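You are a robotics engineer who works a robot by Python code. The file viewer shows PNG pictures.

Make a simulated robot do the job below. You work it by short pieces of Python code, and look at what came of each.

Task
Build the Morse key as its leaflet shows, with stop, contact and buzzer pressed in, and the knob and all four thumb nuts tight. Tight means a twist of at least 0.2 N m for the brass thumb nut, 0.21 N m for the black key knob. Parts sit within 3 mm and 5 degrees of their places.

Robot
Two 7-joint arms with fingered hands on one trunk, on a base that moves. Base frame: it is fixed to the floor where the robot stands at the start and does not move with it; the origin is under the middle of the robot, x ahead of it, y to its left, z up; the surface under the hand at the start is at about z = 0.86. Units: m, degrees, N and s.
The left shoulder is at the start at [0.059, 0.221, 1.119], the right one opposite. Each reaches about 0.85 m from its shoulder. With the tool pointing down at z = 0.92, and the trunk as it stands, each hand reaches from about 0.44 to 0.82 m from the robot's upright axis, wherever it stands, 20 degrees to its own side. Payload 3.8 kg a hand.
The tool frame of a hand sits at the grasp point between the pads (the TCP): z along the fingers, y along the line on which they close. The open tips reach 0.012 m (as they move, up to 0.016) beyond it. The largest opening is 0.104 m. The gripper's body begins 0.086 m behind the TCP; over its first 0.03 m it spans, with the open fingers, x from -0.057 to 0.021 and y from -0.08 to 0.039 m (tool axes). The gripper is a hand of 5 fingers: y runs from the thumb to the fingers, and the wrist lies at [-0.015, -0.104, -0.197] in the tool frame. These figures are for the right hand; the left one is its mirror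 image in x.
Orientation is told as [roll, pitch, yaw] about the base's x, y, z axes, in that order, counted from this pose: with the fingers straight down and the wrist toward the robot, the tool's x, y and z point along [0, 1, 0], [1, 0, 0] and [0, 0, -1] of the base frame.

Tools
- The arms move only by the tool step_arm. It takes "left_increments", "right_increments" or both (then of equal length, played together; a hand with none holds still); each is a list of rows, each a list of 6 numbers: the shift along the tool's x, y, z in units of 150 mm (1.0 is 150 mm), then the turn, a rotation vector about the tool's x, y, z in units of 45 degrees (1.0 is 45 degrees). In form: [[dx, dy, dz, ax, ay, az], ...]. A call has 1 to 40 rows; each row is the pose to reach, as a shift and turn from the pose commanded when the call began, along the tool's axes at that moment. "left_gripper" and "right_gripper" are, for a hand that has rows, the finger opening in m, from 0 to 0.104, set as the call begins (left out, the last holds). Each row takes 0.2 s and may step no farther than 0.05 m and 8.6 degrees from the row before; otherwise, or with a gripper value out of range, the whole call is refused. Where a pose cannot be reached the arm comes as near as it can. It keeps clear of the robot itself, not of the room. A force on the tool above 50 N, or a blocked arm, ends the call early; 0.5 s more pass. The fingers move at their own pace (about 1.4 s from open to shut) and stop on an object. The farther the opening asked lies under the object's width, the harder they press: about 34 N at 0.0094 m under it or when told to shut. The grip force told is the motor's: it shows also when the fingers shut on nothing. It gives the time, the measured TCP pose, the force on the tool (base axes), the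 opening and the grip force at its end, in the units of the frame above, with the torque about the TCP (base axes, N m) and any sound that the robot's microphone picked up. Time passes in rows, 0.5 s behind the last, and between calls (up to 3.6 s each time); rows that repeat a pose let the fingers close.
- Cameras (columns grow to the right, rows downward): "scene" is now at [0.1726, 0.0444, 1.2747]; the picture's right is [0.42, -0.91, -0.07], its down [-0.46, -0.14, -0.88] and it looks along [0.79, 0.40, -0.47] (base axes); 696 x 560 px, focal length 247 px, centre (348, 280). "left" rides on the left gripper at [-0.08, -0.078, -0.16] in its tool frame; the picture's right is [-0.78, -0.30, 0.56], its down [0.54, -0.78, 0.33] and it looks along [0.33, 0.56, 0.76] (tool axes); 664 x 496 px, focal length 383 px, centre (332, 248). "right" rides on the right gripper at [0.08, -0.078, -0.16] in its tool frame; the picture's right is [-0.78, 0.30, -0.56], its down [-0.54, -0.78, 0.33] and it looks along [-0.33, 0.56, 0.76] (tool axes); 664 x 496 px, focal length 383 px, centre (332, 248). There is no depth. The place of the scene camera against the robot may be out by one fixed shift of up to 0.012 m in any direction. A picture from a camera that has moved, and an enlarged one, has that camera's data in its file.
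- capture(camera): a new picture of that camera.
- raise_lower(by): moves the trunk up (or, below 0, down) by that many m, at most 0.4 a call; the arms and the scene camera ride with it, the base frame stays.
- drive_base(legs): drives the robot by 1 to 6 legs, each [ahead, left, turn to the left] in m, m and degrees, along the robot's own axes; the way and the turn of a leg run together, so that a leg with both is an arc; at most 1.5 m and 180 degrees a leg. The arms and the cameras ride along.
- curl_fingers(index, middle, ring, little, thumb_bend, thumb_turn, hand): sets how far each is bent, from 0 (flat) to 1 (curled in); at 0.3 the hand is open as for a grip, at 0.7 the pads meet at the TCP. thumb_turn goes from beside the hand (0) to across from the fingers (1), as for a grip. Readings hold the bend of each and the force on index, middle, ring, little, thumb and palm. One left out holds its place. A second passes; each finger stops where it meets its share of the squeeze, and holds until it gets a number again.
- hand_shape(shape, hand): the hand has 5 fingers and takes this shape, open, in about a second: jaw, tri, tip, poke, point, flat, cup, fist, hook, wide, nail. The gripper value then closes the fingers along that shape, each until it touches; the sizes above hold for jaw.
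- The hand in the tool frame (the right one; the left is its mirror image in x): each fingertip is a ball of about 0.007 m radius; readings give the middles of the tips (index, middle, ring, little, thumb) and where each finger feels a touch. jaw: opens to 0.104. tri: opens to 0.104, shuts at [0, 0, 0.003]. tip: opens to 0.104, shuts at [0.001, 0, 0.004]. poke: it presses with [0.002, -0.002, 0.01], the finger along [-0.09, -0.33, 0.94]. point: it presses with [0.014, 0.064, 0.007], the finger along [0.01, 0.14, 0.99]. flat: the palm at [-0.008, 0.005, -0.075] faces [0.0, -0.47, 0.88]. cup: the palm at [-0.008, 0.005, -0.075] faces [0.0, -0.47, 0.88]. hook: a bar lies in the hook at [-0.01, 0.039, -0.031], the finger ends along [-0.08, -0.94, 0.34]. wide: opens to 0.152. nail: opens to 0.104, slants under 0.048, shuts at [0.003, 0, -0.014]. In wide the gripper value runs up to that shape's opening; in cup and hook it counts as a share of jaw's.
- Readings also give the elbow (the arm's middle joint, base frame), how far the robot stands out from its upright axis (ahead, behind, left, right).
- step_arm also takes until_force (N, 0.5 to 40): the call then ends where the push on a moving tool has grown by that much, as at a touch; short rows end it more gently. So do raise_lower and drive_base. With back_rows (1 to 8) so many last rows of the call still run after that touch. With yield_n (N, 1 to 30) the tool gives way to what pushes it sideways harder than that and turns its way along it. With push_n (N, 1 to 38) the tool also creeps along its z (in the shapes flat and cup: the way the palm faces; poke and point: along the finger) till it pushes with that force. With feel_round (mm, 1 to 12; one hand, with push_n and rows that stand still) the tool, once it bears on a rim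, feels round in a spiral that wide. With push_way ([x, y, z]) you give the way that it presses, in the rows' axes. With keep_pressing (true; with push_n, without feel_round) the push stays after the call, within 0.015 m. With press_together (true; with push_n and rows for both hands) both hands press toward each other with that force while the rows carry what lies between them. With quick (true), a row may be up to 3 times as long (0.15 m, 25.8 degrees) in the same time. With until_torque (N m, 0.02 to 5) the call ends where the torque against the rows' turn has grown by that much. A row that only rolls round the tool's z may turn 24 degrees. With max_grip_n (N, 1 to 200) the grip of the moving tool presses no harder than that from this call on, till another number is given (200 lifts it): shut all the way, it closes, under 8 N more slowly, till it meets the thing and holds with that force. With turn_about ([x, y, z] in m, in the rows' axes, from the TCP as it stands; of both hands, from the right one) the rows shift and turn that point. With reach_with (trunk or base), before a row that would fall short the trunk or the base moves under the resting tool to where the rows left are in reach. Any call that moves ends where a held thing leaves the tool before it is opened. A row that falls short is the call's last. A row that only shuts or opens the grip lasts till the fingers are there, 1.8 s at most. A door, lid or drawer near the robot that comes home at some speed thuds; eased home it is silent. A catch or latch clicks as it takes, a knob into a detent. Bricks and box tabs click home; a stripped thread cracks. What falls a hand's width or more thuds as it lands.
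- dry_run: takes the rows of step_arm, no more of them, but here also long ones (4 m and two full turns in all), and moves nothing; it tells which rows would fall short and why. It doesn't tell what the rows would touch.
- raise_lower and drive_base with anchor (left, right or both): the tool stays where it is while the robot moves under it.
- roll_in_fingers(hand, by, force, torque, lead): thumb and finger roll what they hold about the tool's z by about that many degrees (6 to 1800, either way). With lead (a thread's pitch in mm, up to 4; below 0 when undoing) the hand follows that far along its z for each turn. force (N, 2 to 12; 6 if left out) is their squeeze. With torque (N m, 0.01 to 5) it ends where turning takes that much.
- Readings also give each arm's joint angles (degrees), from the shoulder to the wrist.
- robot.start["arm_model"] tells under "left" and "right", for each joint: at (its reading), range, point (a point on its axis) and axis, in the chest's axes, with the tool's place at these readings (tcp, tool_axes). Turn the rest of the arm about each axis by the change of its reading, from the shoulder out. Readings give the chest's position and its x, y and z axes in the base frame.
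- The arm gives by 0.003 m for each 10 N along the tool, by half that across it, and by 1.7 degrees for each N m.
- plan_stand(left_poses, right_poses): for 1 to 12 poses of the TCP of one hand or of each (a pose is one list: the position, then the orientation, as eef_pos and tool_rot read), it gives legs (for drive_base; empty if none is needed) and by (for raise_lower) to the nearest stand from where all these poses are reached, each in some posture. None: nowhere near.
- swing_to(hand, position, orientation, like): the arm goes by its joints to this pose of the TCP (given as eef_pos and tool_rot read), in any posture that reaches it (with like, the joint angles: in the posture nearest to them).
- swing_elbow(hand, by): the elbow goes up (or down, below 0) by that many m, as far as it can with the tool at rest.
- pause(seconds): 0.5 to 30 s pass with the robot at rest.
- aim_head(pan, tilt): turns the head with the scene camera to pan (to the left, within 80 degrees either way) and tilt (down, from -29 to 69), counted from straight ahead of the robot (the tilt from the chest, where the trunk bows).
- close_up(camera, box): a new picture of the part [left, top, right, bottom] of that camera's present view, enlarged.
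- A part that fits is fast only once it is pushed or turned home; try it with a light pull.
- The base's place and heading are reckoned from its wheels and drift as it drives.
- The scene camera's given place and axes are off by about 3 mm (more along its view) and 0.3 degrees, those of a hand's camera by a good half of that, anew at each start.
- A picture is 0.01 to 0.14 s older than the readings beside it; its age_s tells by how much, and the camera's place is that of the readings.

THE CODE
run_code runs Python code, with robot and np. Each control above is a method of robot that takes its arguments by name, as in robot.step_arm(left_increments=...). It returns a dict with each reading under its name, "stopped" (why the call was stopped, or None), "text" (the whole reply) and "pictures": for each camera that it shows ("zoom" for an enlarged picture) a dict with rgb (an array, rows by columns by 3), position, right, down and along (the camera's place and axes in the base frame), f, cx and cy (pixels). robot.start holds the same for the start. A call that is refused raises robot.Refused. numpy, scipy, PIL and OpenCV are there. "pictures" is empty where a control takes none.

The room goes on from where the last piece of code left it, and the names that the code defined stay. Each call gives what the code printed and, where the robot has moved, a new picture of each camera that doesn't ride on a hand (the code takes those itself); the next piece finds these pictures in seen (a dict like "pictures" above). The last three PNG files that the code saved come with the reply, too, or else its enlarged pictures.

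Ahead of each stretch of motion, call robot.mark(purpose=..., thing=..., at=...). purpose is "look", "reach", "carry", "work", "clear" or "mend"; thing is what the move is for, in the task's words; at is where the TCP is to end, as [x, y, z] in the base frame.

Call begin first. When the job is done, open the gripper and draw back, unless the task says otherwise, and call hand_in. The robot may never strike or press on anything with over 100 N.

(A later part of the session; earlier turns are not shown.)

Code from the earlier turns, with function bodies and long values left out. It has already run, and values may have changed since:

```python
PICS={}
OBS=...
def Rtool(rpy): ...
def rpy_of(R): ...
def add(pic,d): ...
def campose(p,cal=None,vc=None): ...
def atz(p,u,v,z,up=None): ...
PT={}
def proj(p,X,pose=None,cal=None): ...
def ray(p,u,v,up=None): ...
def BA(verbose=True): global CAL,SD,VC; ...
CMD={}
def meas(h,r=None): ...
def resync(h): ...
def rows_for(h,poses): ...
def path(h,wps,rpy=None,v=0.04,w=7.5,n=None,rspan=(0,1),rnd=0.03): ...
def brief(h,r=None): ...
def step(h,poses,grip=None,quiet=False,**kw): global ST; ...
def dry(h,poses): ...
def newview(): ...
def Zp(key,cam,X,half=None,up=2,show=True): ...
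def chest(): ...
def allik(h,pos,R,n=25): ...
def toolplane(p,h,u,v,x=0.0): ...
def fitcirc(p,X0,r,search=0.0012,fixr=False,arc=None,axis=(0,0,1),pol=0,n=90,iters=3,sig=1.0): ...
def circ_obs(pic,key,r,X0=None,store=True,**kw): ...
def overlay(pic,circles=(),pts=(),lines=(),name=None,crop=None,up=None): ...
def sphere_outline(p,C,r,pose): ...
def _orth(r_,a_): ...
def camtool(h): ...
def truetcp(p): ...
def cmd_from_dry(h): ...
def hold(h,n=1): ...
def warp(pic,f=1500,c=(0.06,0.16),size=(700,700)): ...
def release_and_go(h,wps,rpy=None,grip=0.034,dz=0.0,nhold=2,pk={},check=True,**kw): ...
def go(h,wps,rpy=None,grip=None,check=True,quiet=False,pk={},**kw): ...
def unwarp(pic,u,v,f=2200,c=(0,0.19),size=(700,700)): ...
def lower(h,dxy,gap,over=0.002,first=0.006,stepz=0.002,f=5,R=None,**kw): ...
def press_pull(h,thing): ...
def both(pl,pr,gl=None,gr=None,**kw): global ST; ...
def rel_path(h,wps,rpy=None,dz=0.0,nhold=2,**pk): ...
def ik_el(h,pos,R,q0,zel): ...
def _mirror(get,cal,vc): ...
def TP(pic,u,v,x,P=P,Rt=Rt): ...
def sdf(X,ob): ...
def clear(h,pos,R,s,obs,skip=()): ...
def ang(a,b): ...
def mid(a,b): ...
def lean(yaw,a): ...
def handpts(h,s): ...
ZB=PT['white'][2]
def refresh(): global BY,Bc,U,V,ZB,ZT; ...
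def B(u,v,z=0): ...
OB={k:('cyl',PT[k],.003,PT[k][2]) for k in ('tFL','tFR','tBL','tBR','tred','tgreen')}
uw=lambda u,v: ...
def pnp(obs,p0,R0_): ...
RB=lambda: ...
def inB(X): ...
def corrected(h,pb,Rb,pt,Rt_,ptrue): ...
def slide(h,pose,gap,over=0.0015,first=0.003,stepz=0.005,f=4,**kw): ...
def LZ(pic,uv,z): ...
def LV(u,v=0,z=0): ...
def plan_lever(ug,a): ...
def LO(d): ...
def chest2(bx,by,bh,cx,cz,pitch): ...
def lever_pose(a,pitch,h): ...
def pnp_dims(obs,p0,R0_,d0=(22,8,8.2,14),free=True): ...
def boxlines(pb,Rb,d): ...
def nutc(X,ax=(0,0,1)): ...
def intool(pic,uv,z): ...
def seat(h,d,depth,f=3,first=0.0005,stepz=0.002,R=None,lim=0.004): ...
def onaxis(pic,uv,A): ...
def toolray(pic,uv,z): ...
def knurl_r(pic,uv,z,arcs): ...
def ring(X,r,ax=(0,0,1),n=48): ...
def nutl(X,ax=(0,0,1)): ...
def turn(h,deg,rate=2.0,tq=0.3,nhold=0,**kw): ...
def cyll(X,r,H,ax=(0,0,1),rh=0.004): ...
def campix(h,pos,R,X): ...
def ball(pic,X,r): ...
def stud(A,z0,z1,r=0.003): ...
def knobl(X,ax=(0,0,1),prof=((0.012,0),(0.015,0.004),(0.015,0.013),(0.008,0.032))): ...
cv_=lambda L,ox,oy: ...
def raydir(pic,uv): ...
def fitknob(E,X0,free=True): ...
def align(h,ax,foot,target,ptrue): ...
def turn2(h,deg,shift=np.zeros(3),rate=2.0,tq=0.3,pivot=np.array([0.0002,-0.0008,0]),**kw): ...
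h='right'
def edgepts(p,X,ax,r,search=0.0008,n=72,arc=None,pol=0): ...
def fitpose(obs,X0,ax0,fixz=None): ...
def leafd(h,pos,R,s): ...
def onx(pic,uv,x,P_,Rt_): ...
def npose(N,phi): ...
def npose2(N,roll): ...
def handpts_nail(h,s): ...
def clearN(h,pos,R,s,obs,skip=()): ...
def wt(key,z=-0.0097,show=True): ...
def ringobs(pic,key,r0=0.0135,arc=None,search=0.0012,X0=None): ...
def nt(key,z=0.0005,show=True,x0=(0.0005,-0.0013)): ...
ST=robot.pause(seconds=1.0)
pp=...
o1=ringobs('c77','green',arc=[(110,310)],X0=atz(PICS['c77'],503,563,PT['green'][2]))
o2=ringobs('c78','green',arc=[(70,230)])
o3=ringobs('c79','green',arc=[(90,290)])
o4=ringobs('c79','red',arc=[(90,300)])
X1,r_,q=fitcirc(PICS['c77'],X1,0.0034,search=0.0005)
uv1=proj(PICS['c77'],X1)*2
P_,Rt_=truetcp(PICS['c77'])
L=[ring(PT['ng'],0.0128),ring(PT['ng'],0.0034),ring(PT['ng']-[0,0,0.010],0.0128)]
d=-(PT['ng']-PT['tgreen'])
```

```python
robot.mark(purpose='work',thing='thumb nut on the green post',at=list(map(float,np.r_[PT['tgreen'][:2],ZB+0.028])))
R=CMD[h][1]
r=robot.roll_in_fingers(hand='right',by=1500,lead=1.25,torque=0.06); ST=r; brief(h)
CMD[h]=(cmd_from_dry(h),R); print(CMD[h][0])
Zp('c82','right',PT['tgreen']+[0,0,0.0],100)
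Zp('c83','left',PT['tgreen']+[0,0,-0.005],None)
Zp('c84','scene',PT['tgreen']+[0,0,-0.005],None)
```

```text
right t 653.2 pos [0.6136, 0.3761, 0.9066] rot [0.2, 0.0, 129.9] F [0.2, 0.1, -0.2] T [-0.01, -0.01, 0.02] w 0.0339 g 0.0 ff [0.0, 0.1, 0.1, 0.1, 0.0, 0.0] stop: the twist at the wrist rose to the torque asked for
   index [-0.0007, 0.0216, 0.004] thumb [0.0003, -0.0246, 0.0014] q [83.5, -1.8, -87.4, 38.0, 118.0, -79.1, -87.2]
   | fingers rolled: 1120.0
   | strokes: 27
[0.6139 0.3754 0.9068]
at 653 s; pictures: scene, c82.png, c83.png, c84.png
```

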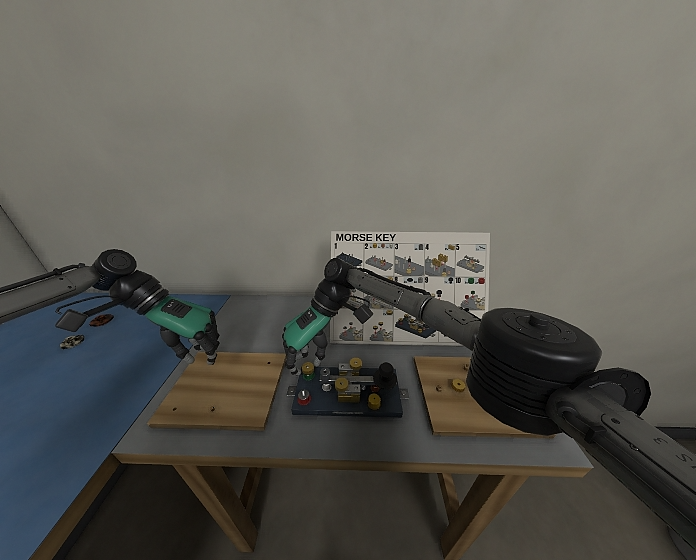

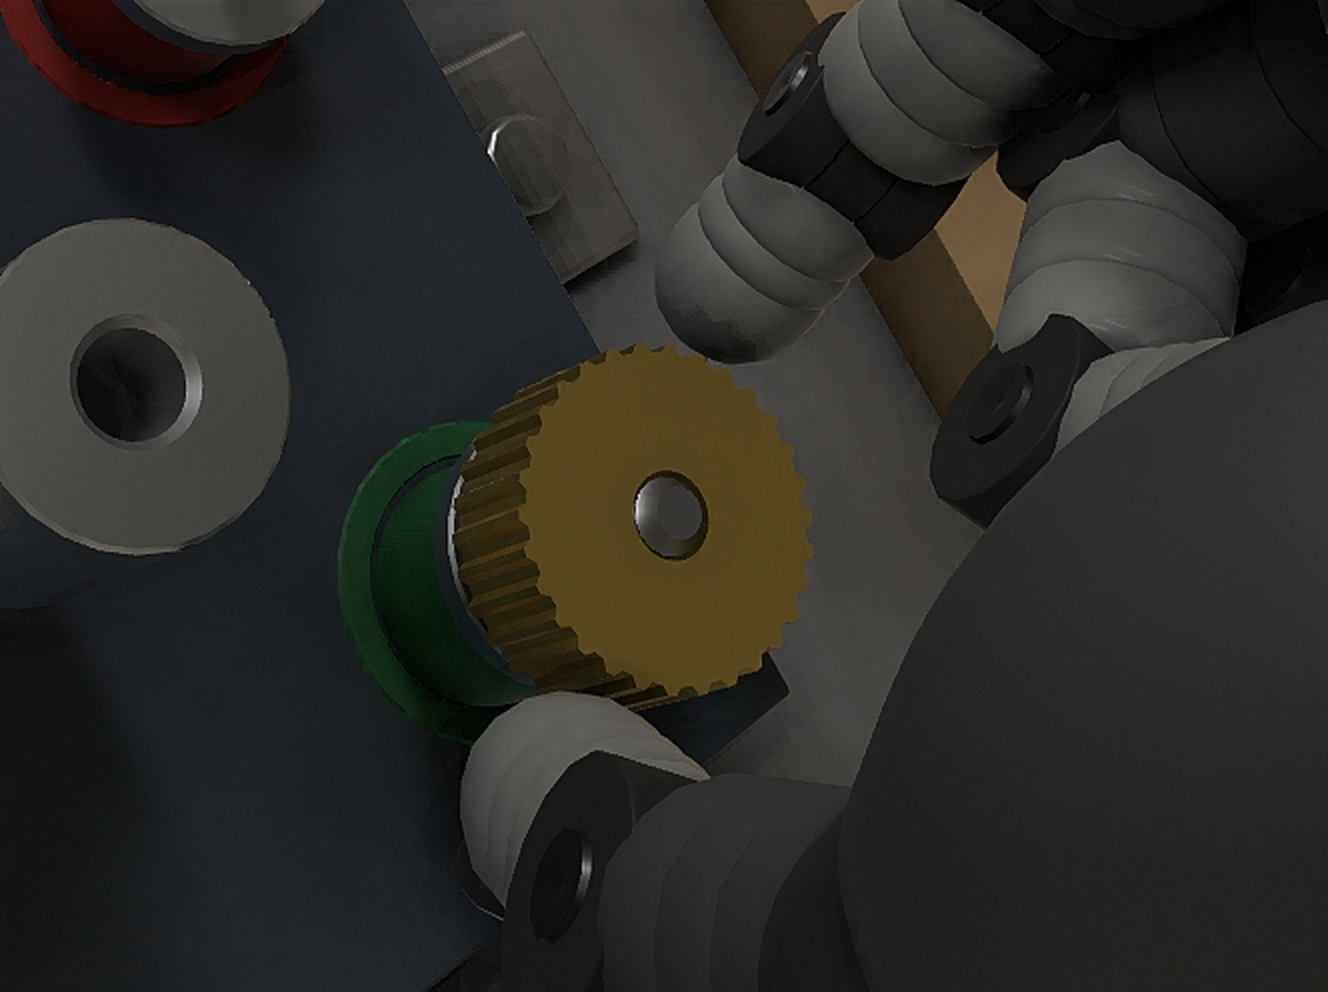

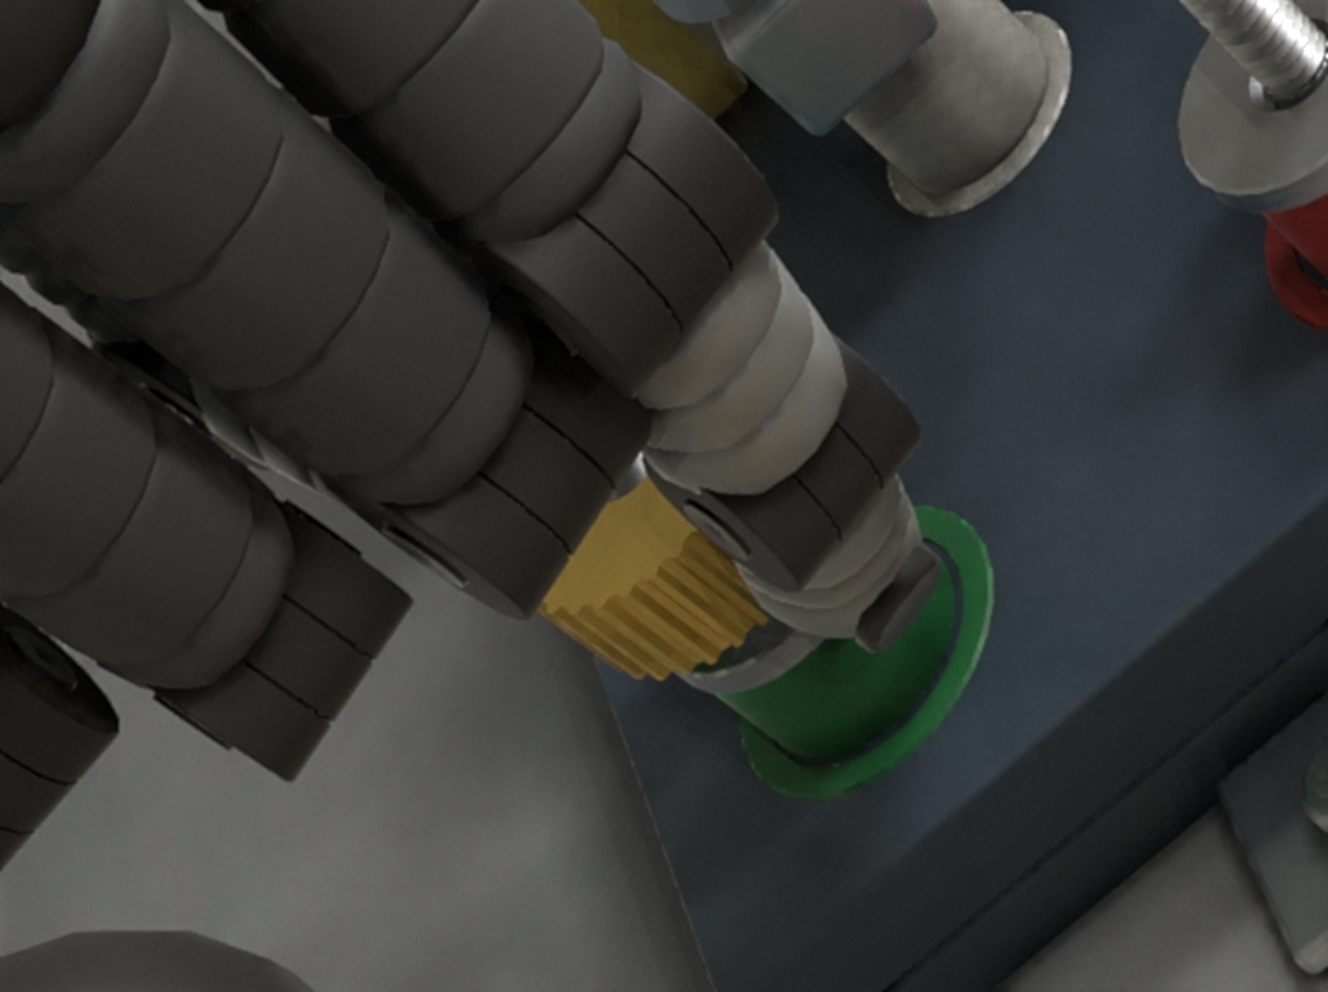

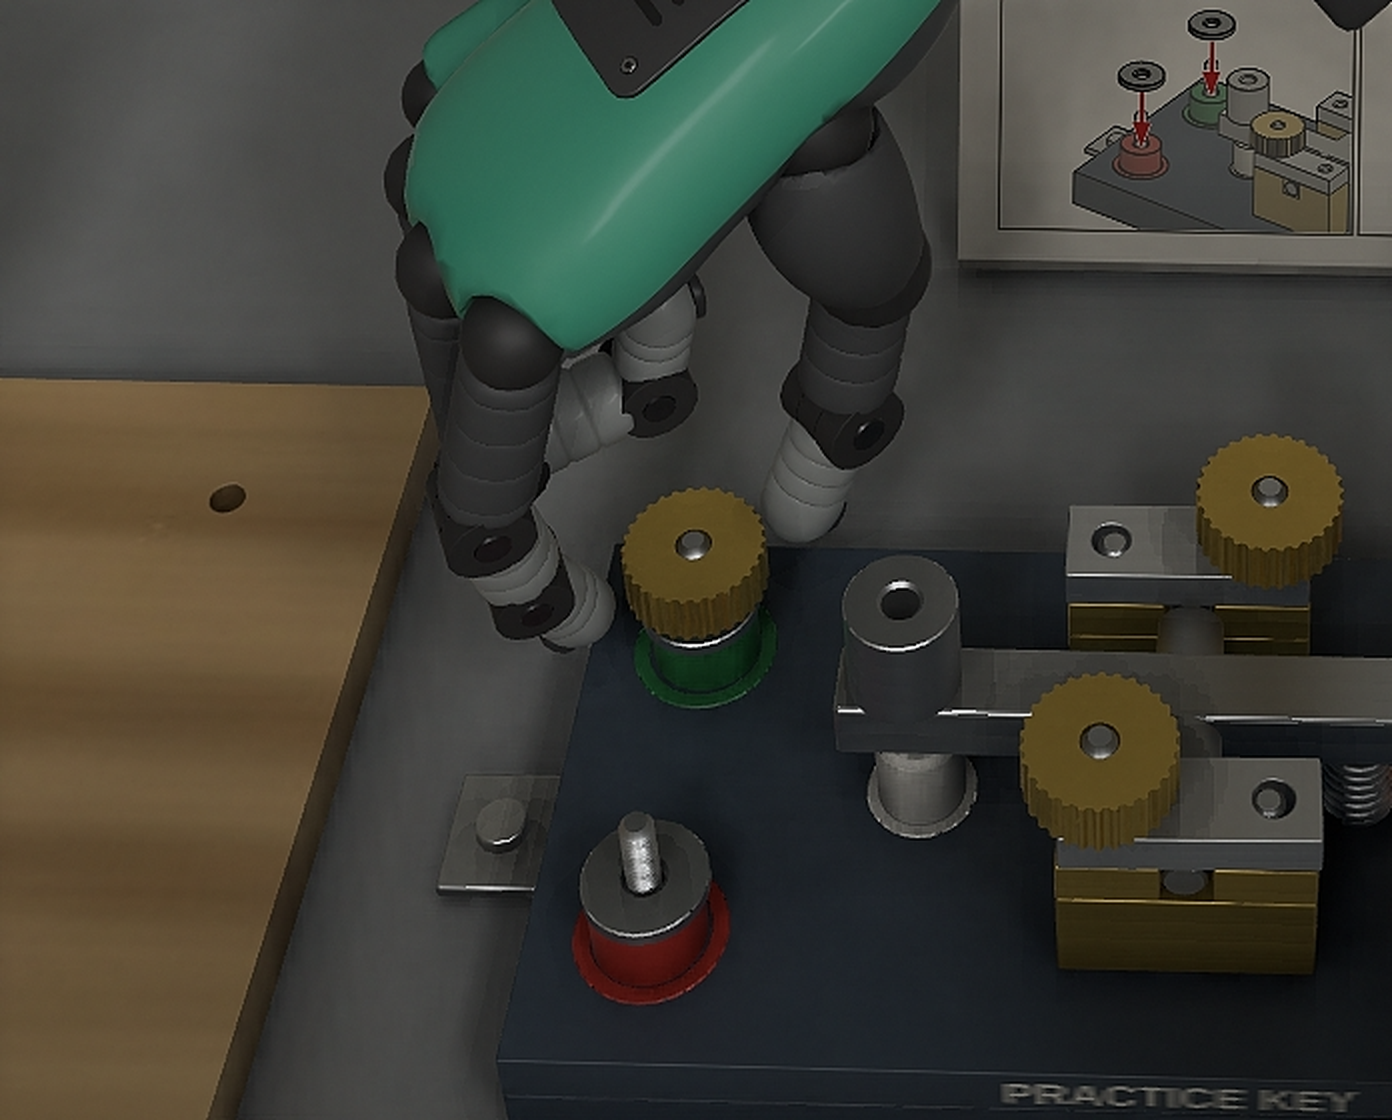

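```python
o1=ringobs('c82','green',arc=[(110,290)],X0=atz(PICS['c82'],483,584,PT['green'][2])); o3=ringobs('c84','green',arc=[(90,290)]); o4=ringobs('c84','red',arc=[(90,300)])
add('c82',{'green':o1,'tgreen':(679,513)}); add('c84',{'green':o3,'red':o4,'tred':(636,822)})
OBS.pop('ng',None); PT['ng2']=np.r_[PT['tgreen'][:2],ZB+0.029]; add('c82',{'ng2':(671,515)}); add('c84',{'ng2':(693,545)})
BA(False); refresh()
P_,Rt_=truetcp(PICS['c82']); e=Rt_.T@(PT['ng2']-P_); print(inB(PT['ng2']),'in tool',e,'tcp-cmd',P_-CMD[h][0])
Xa,res=onaxis('c82',(671,515),PT['tgreen']); print(inB(Xa),res,Rt_.T@(Xa-P_))
```

```text
c82 green [1.73 0.48 0.  ] 13.5 0.73
c84 green [ 0.03 -0.06  0.  ] 13.5 0.58
c84 red [-0.07 -0.07  0.  ] 13.5 0.83
[-91.96  29.05  28.42] in tool [ 0.0011 -0.0015  0.0004] tcp-cmd [-0.      0.0017 -0.0005]
[-91.86  29.08  28.47] [0.1082 0.8472] [ 0.0011 -0.0016  0.0003]
at 653 s; pictures: none, as the robot has not moved
```

```python
c,R=CMD[h]; d=R@np.array([0.0007,-0.0005,0.0023])
r=step(h,[(c+d*0.6,R),(c+d,R)],quiet=True)
r=step(h,hold(h),grip=0.004,max_grip_n=30)
Zp('c85','right',PT['tgreen'],70)
print([clear(h,CMD[h][0],Rtool([0,0,y]),0.017,OB,('gcol','tgreen','gwash','board')) for y in (100,95,90,85,80)])
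```

```text
right t 656.1 pos [0.6128, 0.3753, 0.9046] rot [0.3, 0.0, 130.0] F [-0.4, 0.6, 0.5] T [0.03, 0.02, 0.08] w 0.0163 g 29.8 ff [28.1, 0.1, 0.0, 0.0, 27.3, 0.1] stop: None
   index [-0.0008, 0.0164, 0.004] thumb [-0.0013, -0.0168, 0.003] q [83.2, -1.6, -87.4, 38.1, 117.9, -79.0, -87.4]
   | left_mean force: [0.16, 0.02, 0.09]
   | right_mean force: [-0.53, -0.05, 0.32]
   | right_touch: [[0.0001, 0.0129, 0.0043], -, -, -, [0.0001, -0.0129, 0.0034]]
   | right joints allow a turn about the tool's z of: [190.0, -10.0]
[(np.float64(11.5), 'weight'), (np.float64(9.1), 'weight'), (np.float64(6.8), 'weight'), (np.float64(4.8), 'weight'), (np.float64(3.2), 'weight')]
at 656 s; pictures: scene, c85.png
```

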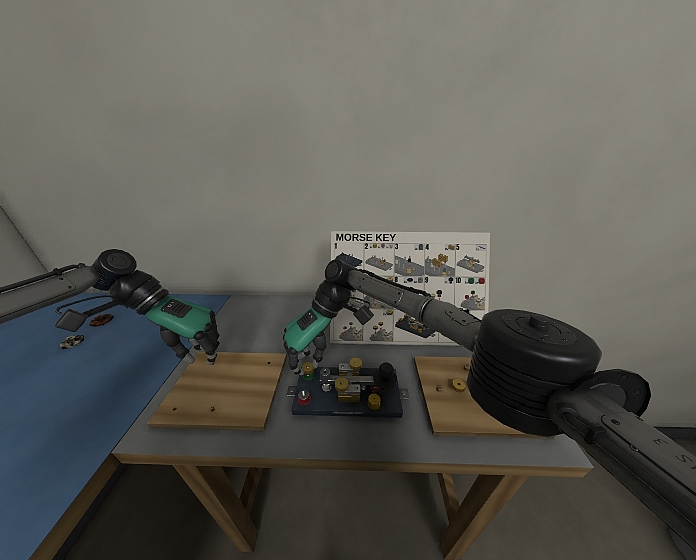

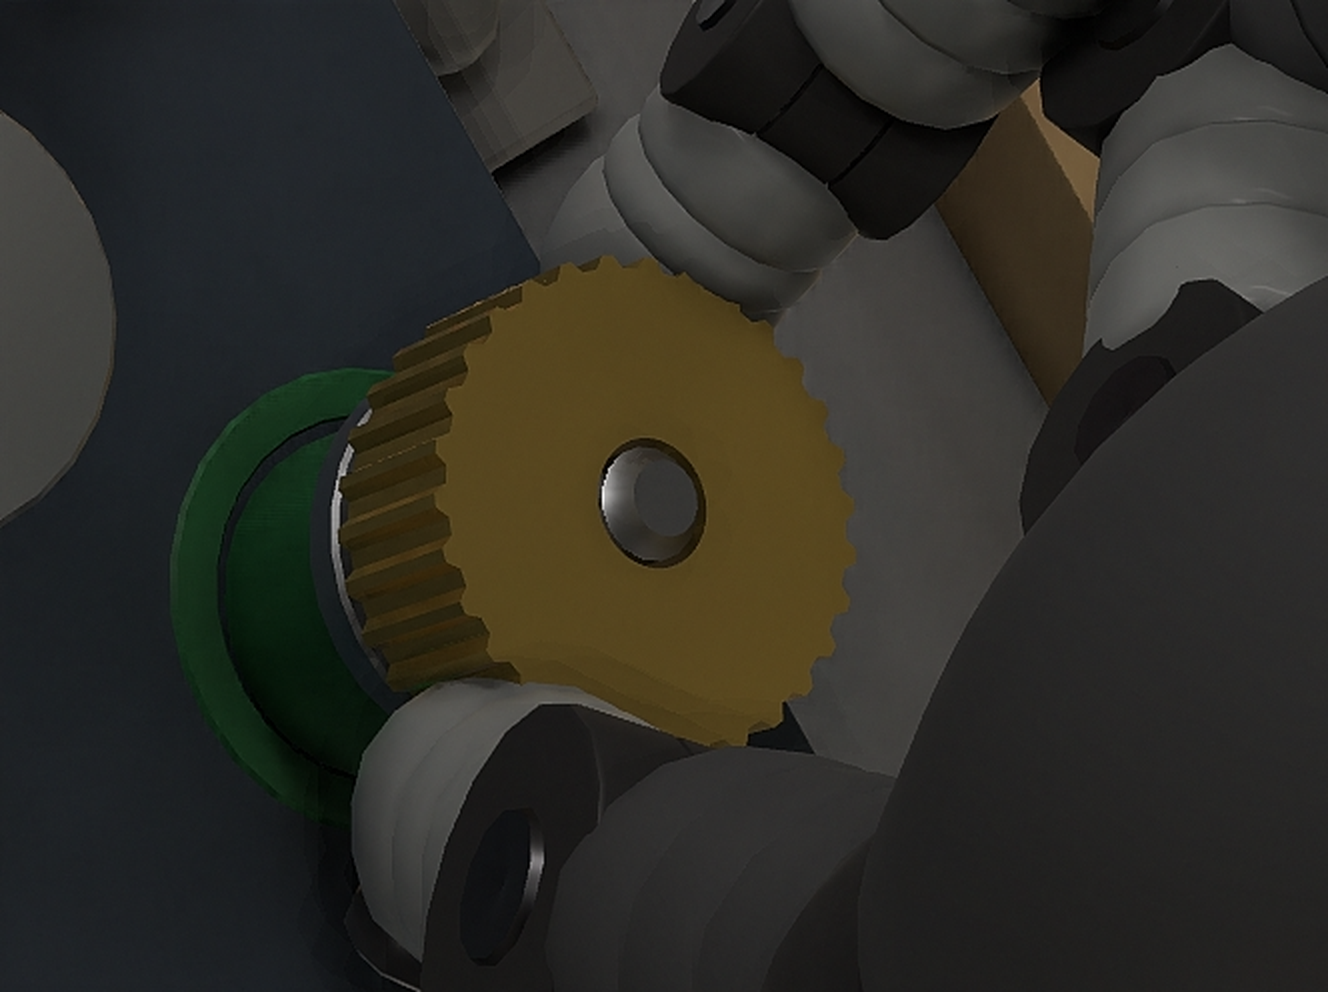

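```python
r=turn2(h,42,rate=2.0,tq=0.26,pivot=np.array([0.0002,-0.0008,0]))
print(rpy_of(CMD[h][1]))
Zp('c86','right',PT['tgreen'],70)
```

```text
right t 660.7 pos [0.6079, 0.3864, 0.9061] rot [0.4, -0.4, 100.3] F [-2.5, 8.7, -1.2] T [0.04, 0.01, 0.05] w 0.0127 g 29.9 ff [16.9, 0.0, 0.1, 0.0, 0.0, 0.0] stop: stopped in row 16 (right hand): the held thing left the tool; the commanded pose is now the measured one
   index [0.0022, 0.0035, 0.0009] thumb [0.0117, 0.0124, -0.0081] q [84.5, 12.9, -92.1, 66.3, 110.0, -54.1, -48.0]
   | right_touch: [[0.0035, 0.0045, -0.0035], -, -, -, -]
   | right joints allow a turn about the tool's z of: [160.0, -40.0]
   | stopped in row 16 (right hand): the held thing left the tool; the commanded pose is now the measured one
[  0.    0.  100.3]
at 661 s; pictures: scene, c86.png
```

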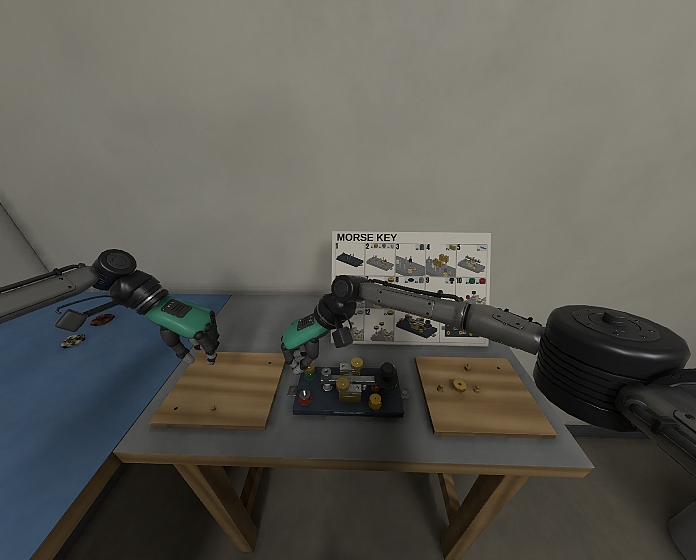

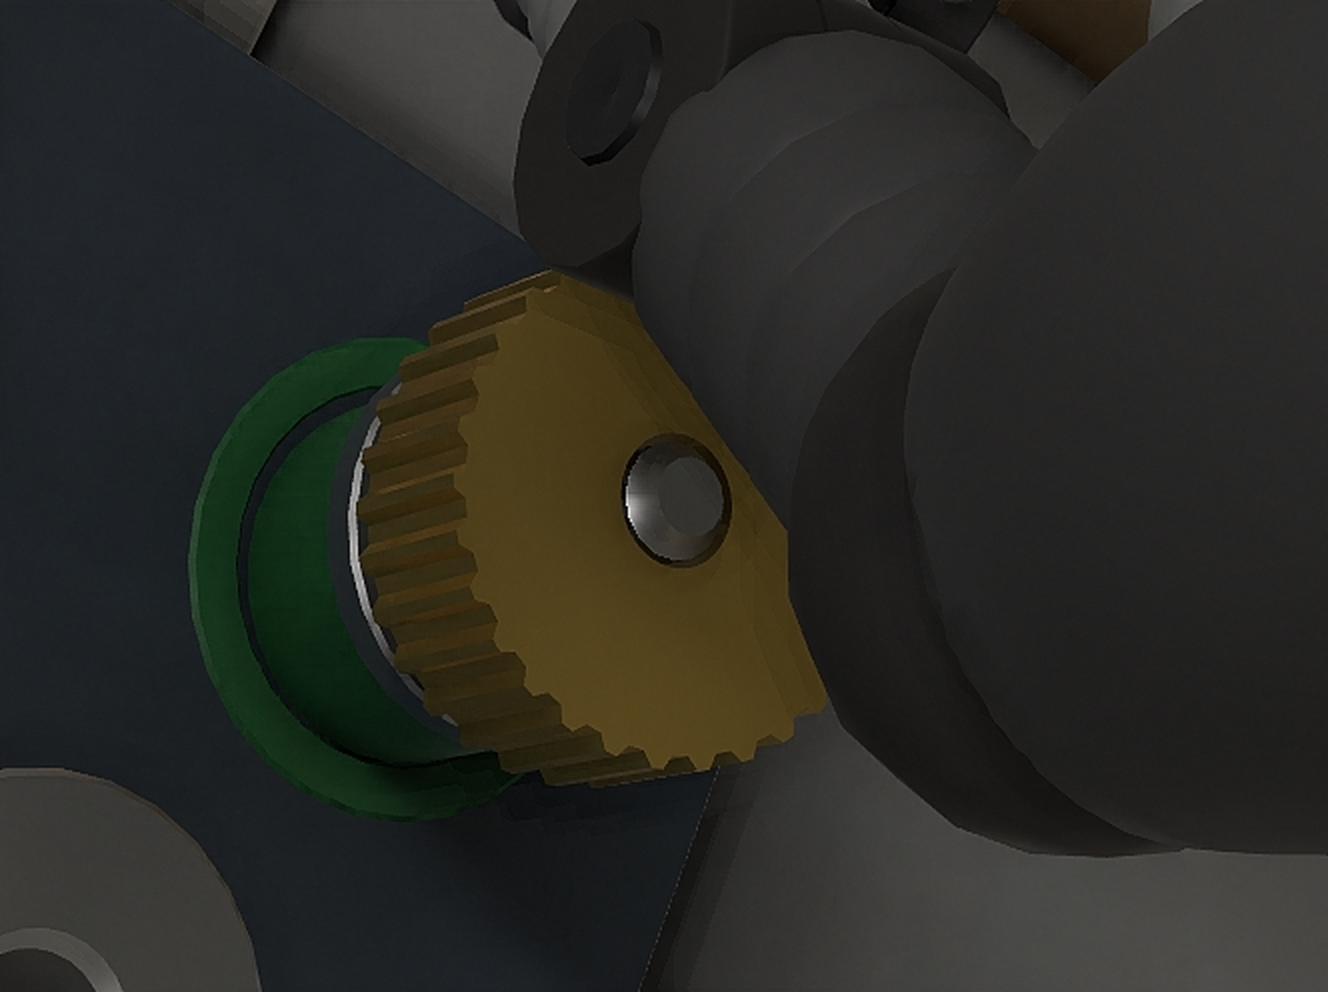

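```python
Zp('c87','left',PT['tgreen']+[0,0,0.0],80)
Zp('c88','scene',PT['tgreen']+[0,-0.03,-0.005],None)
print(CMD[h][0],ST['right_fingertips'],ST['right_bend'])
```

```text
[0.6096 0.3806 0.9051] [[0.0022, 0.0035, 0.0009], [-0.0082, -0.001, -0.0587], [-0.0248, -0.0053, -0.066], [-0.0372, -0.0064, -0.0698], [0.0117, 0.0124, -0.0081]] [0.72, 1.0, 1.0, 1.0, 0.84, 1.0]
at 661 s; pictures: c87.png, c88.png
```

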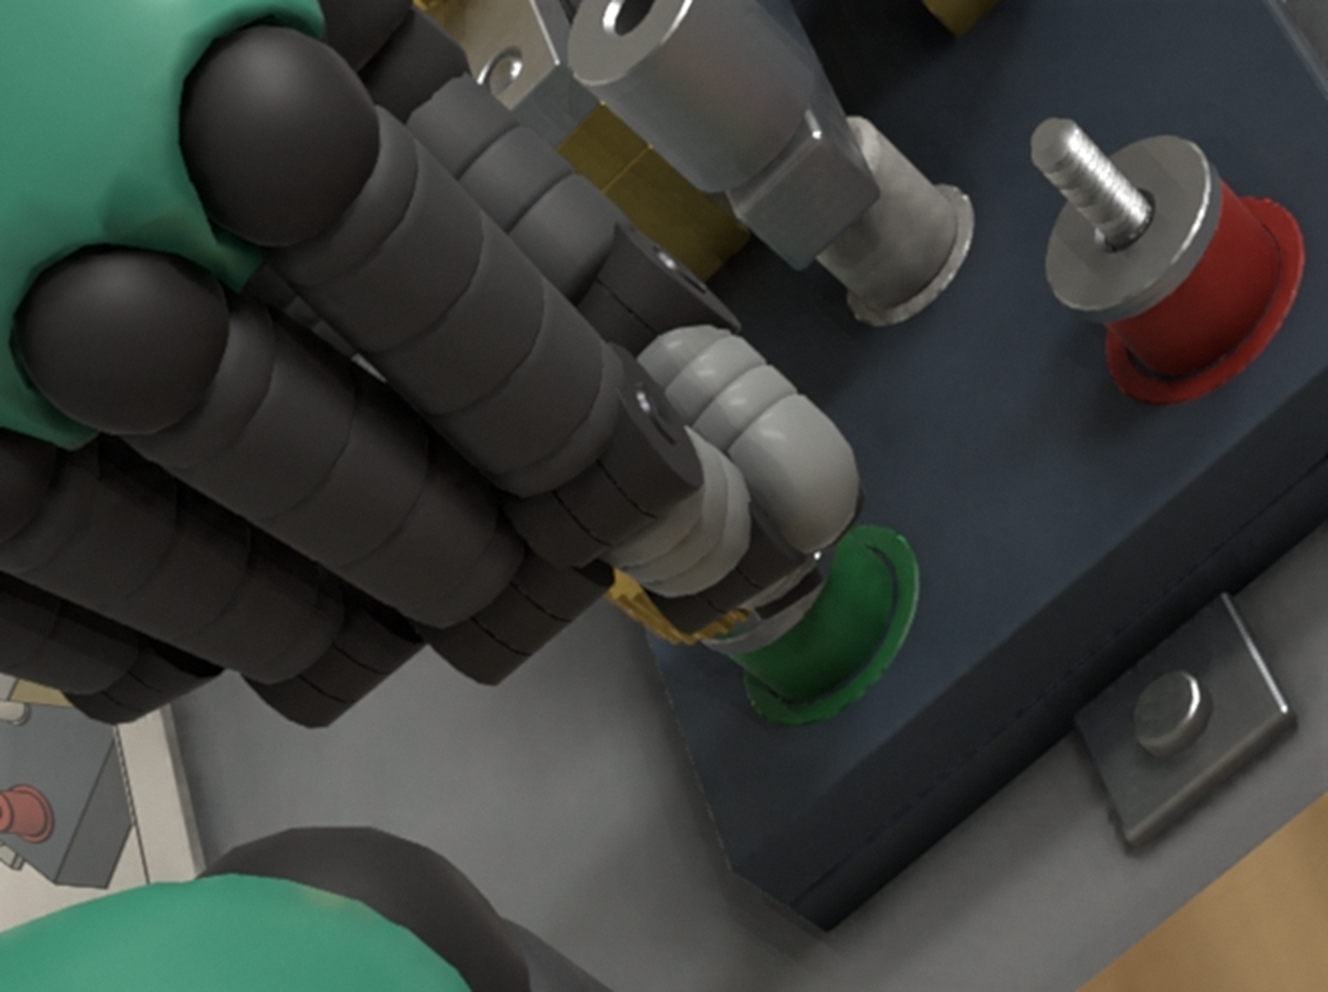

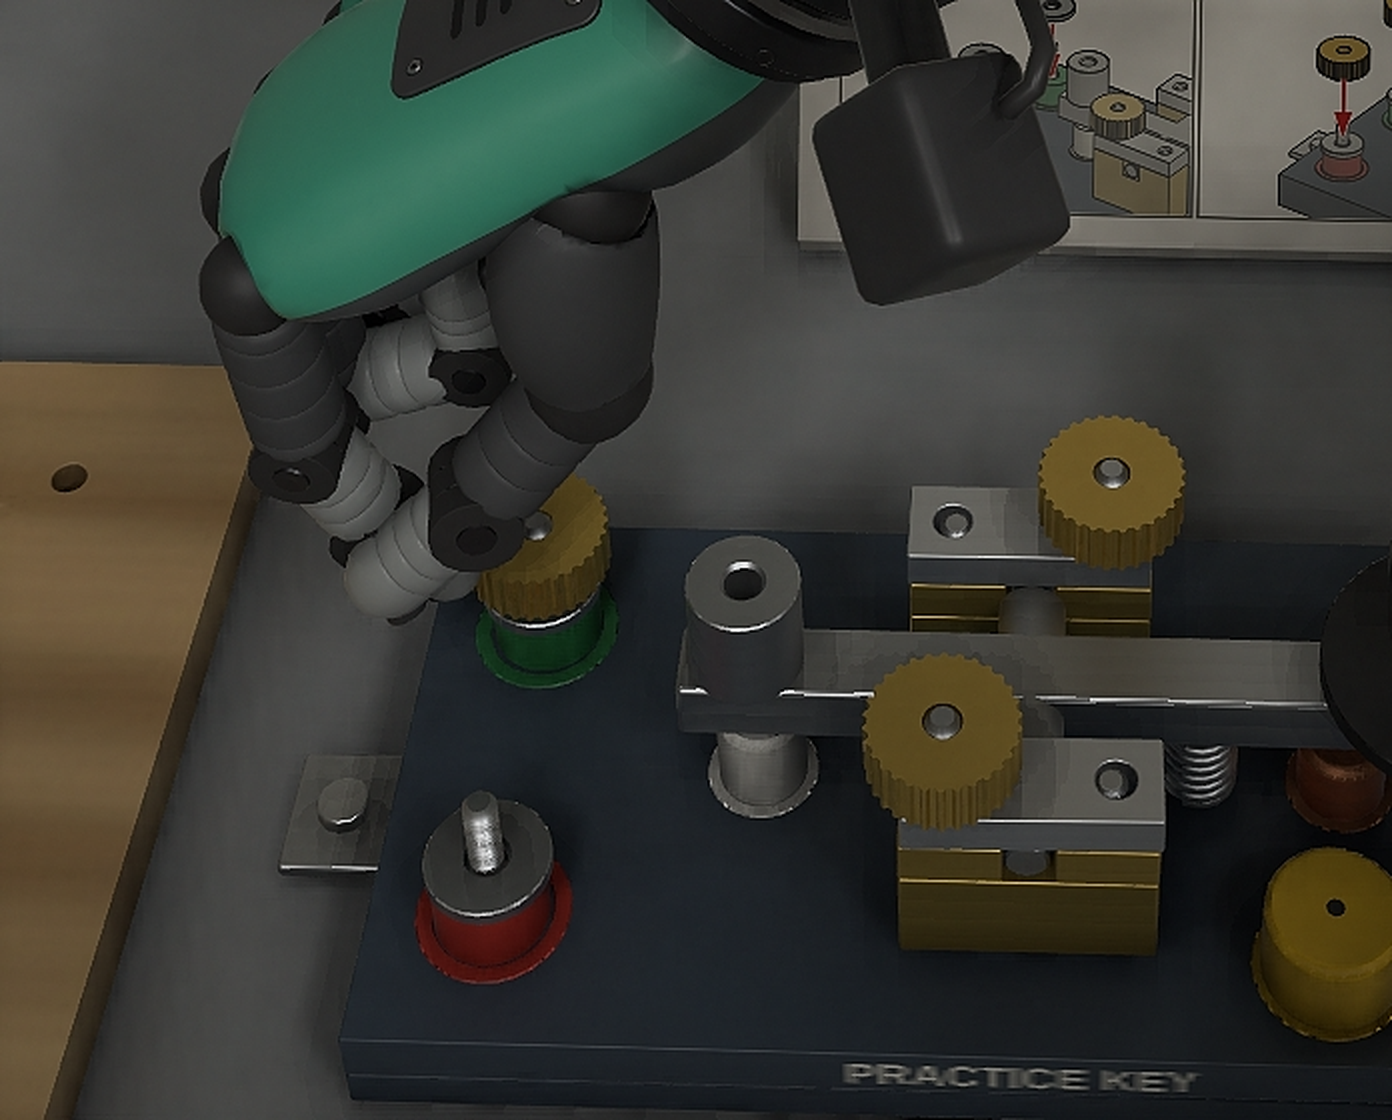

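```python
robot.mark(purpose='mend',thing='thumb nut on the green post, gripped anew',at=list(map(float,np.r_[PT['tgreen'][:2],ZB+0.026])))
c,R=CMD[h]; yv=R@[0,1,0]
top=np.r_[PT['tgreen'][:2]-[0,0.0015],0.955]
pp=[(c+yv*0.004+[0,0,0.0005],R),(c+yv*0.010+[0,0,0.002],R)]
s_=CMD[h]; CMD[h]=pp[-1]; pp+=path(h,[c+yv*0.012+[0,0,0.025],top],[0,0,122],v=0.015,rspan=(0.35,1),rnd=0.015); CMD[h]=s_
print(robot.dry_run(right_increments=rows_for(h,pp))['text'][:40],len(pp))
r=step(h,pp,max_grip_n=3)
if not r['stopped']:
    ST=robot.hand_shape(shape='tri',hand='right'); brief(h); print(ST['right_fingertips'])
    r=step(h,rel_path(h,[np.r_[top[:2],ZB+0.046]],nhold=3,v=0.009),grip=0.033); print(ST['right_fingertips'])
    Zp('c89','right',PT['tgreen']+[0,0,0.0],120); Zp('c90','scene',PT['tgreen']+[0,0,0.01],None); Zp('c91','left',PT['tgreen']+[0,0,0.01],80)
```

```text
every row is in reach
right fingertips a 9
right t 663.8 pos [0.6135, 0.3739, 0.9544] rot [0.1, -0.7, 121.8] F [-0.7, 0.3, 0.7] T [0.01, 0.02, 0.04] w 0.0055 g 0.1 ff [0.1, 0.1, 0.0, 0.1, 0.0, 0.1] stop: None
   index [0.0012, 0.0096, 0.0044] thumb [0.0004, -0.0092, 0.0028] q [86.3, 6.3, -84.3, 52.1, 116.2, -75.3, -72.8]
   | right joints allow a turn about the tool's z of: [190.0, -20.0]
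right t 664.7 pos [0.6134, 0.374, 0.9542] rot [0.1, -0.7, 121.7] F [0.3, 0.1, -1.0] T [0.02, 0.02, 0.0] w 0.0933 g 0.2 ff [0.1, 0.0, 0.1, 0.0, 0.0, 0.1] stop: None
   index [0.0077, 0.0538, 0.0046] thumb [-0.0007, -0.0571, 0.0019] q [86.3, 6.3, -84.4, 52.1, 116.2, -75.2, -72.8]
[[0.0077, 0.0538, 0.0046], [-0.0092, 0.0499, 0.0036], [-0.0249, -0.0072, -0.0544], [-0.036, -0.008, -0.0619], [-0.0007, -0.0571, 0.0019]]
right t 667.8 pos [0.6141, 0.3727, 0.9235] rot [0.1, -0.7, 121.7] F [-0.8, 0.2, -0.4] T [0.02, -0.03, 0.01] w 0.0326 g 0.1 ff [0.1, 0.0, 0.0, 0.1, 0.0, 0.1] stop: None
   index [0.0087, 0.0228, 0.0037] thumb [0.0001, -0.0256, 0.0033] q [84.0, 5.3, -86.4, 49.9, 116.6, -73.0, -75.5]
   | right joints allow a turn about the tool's z of: [190.0, -20.0]
[[0.0087, 0.0228, 0.0037], [-0.0091, 0.0232, 0.0041], [-0.0249, -0.0072, -0.0544], [-0.036, -0.008, -0.0619], [0.0001, -0.0256, 0.0033]]
at 668 s; pictures: scene, c89.png, c90.png, c91.png
```

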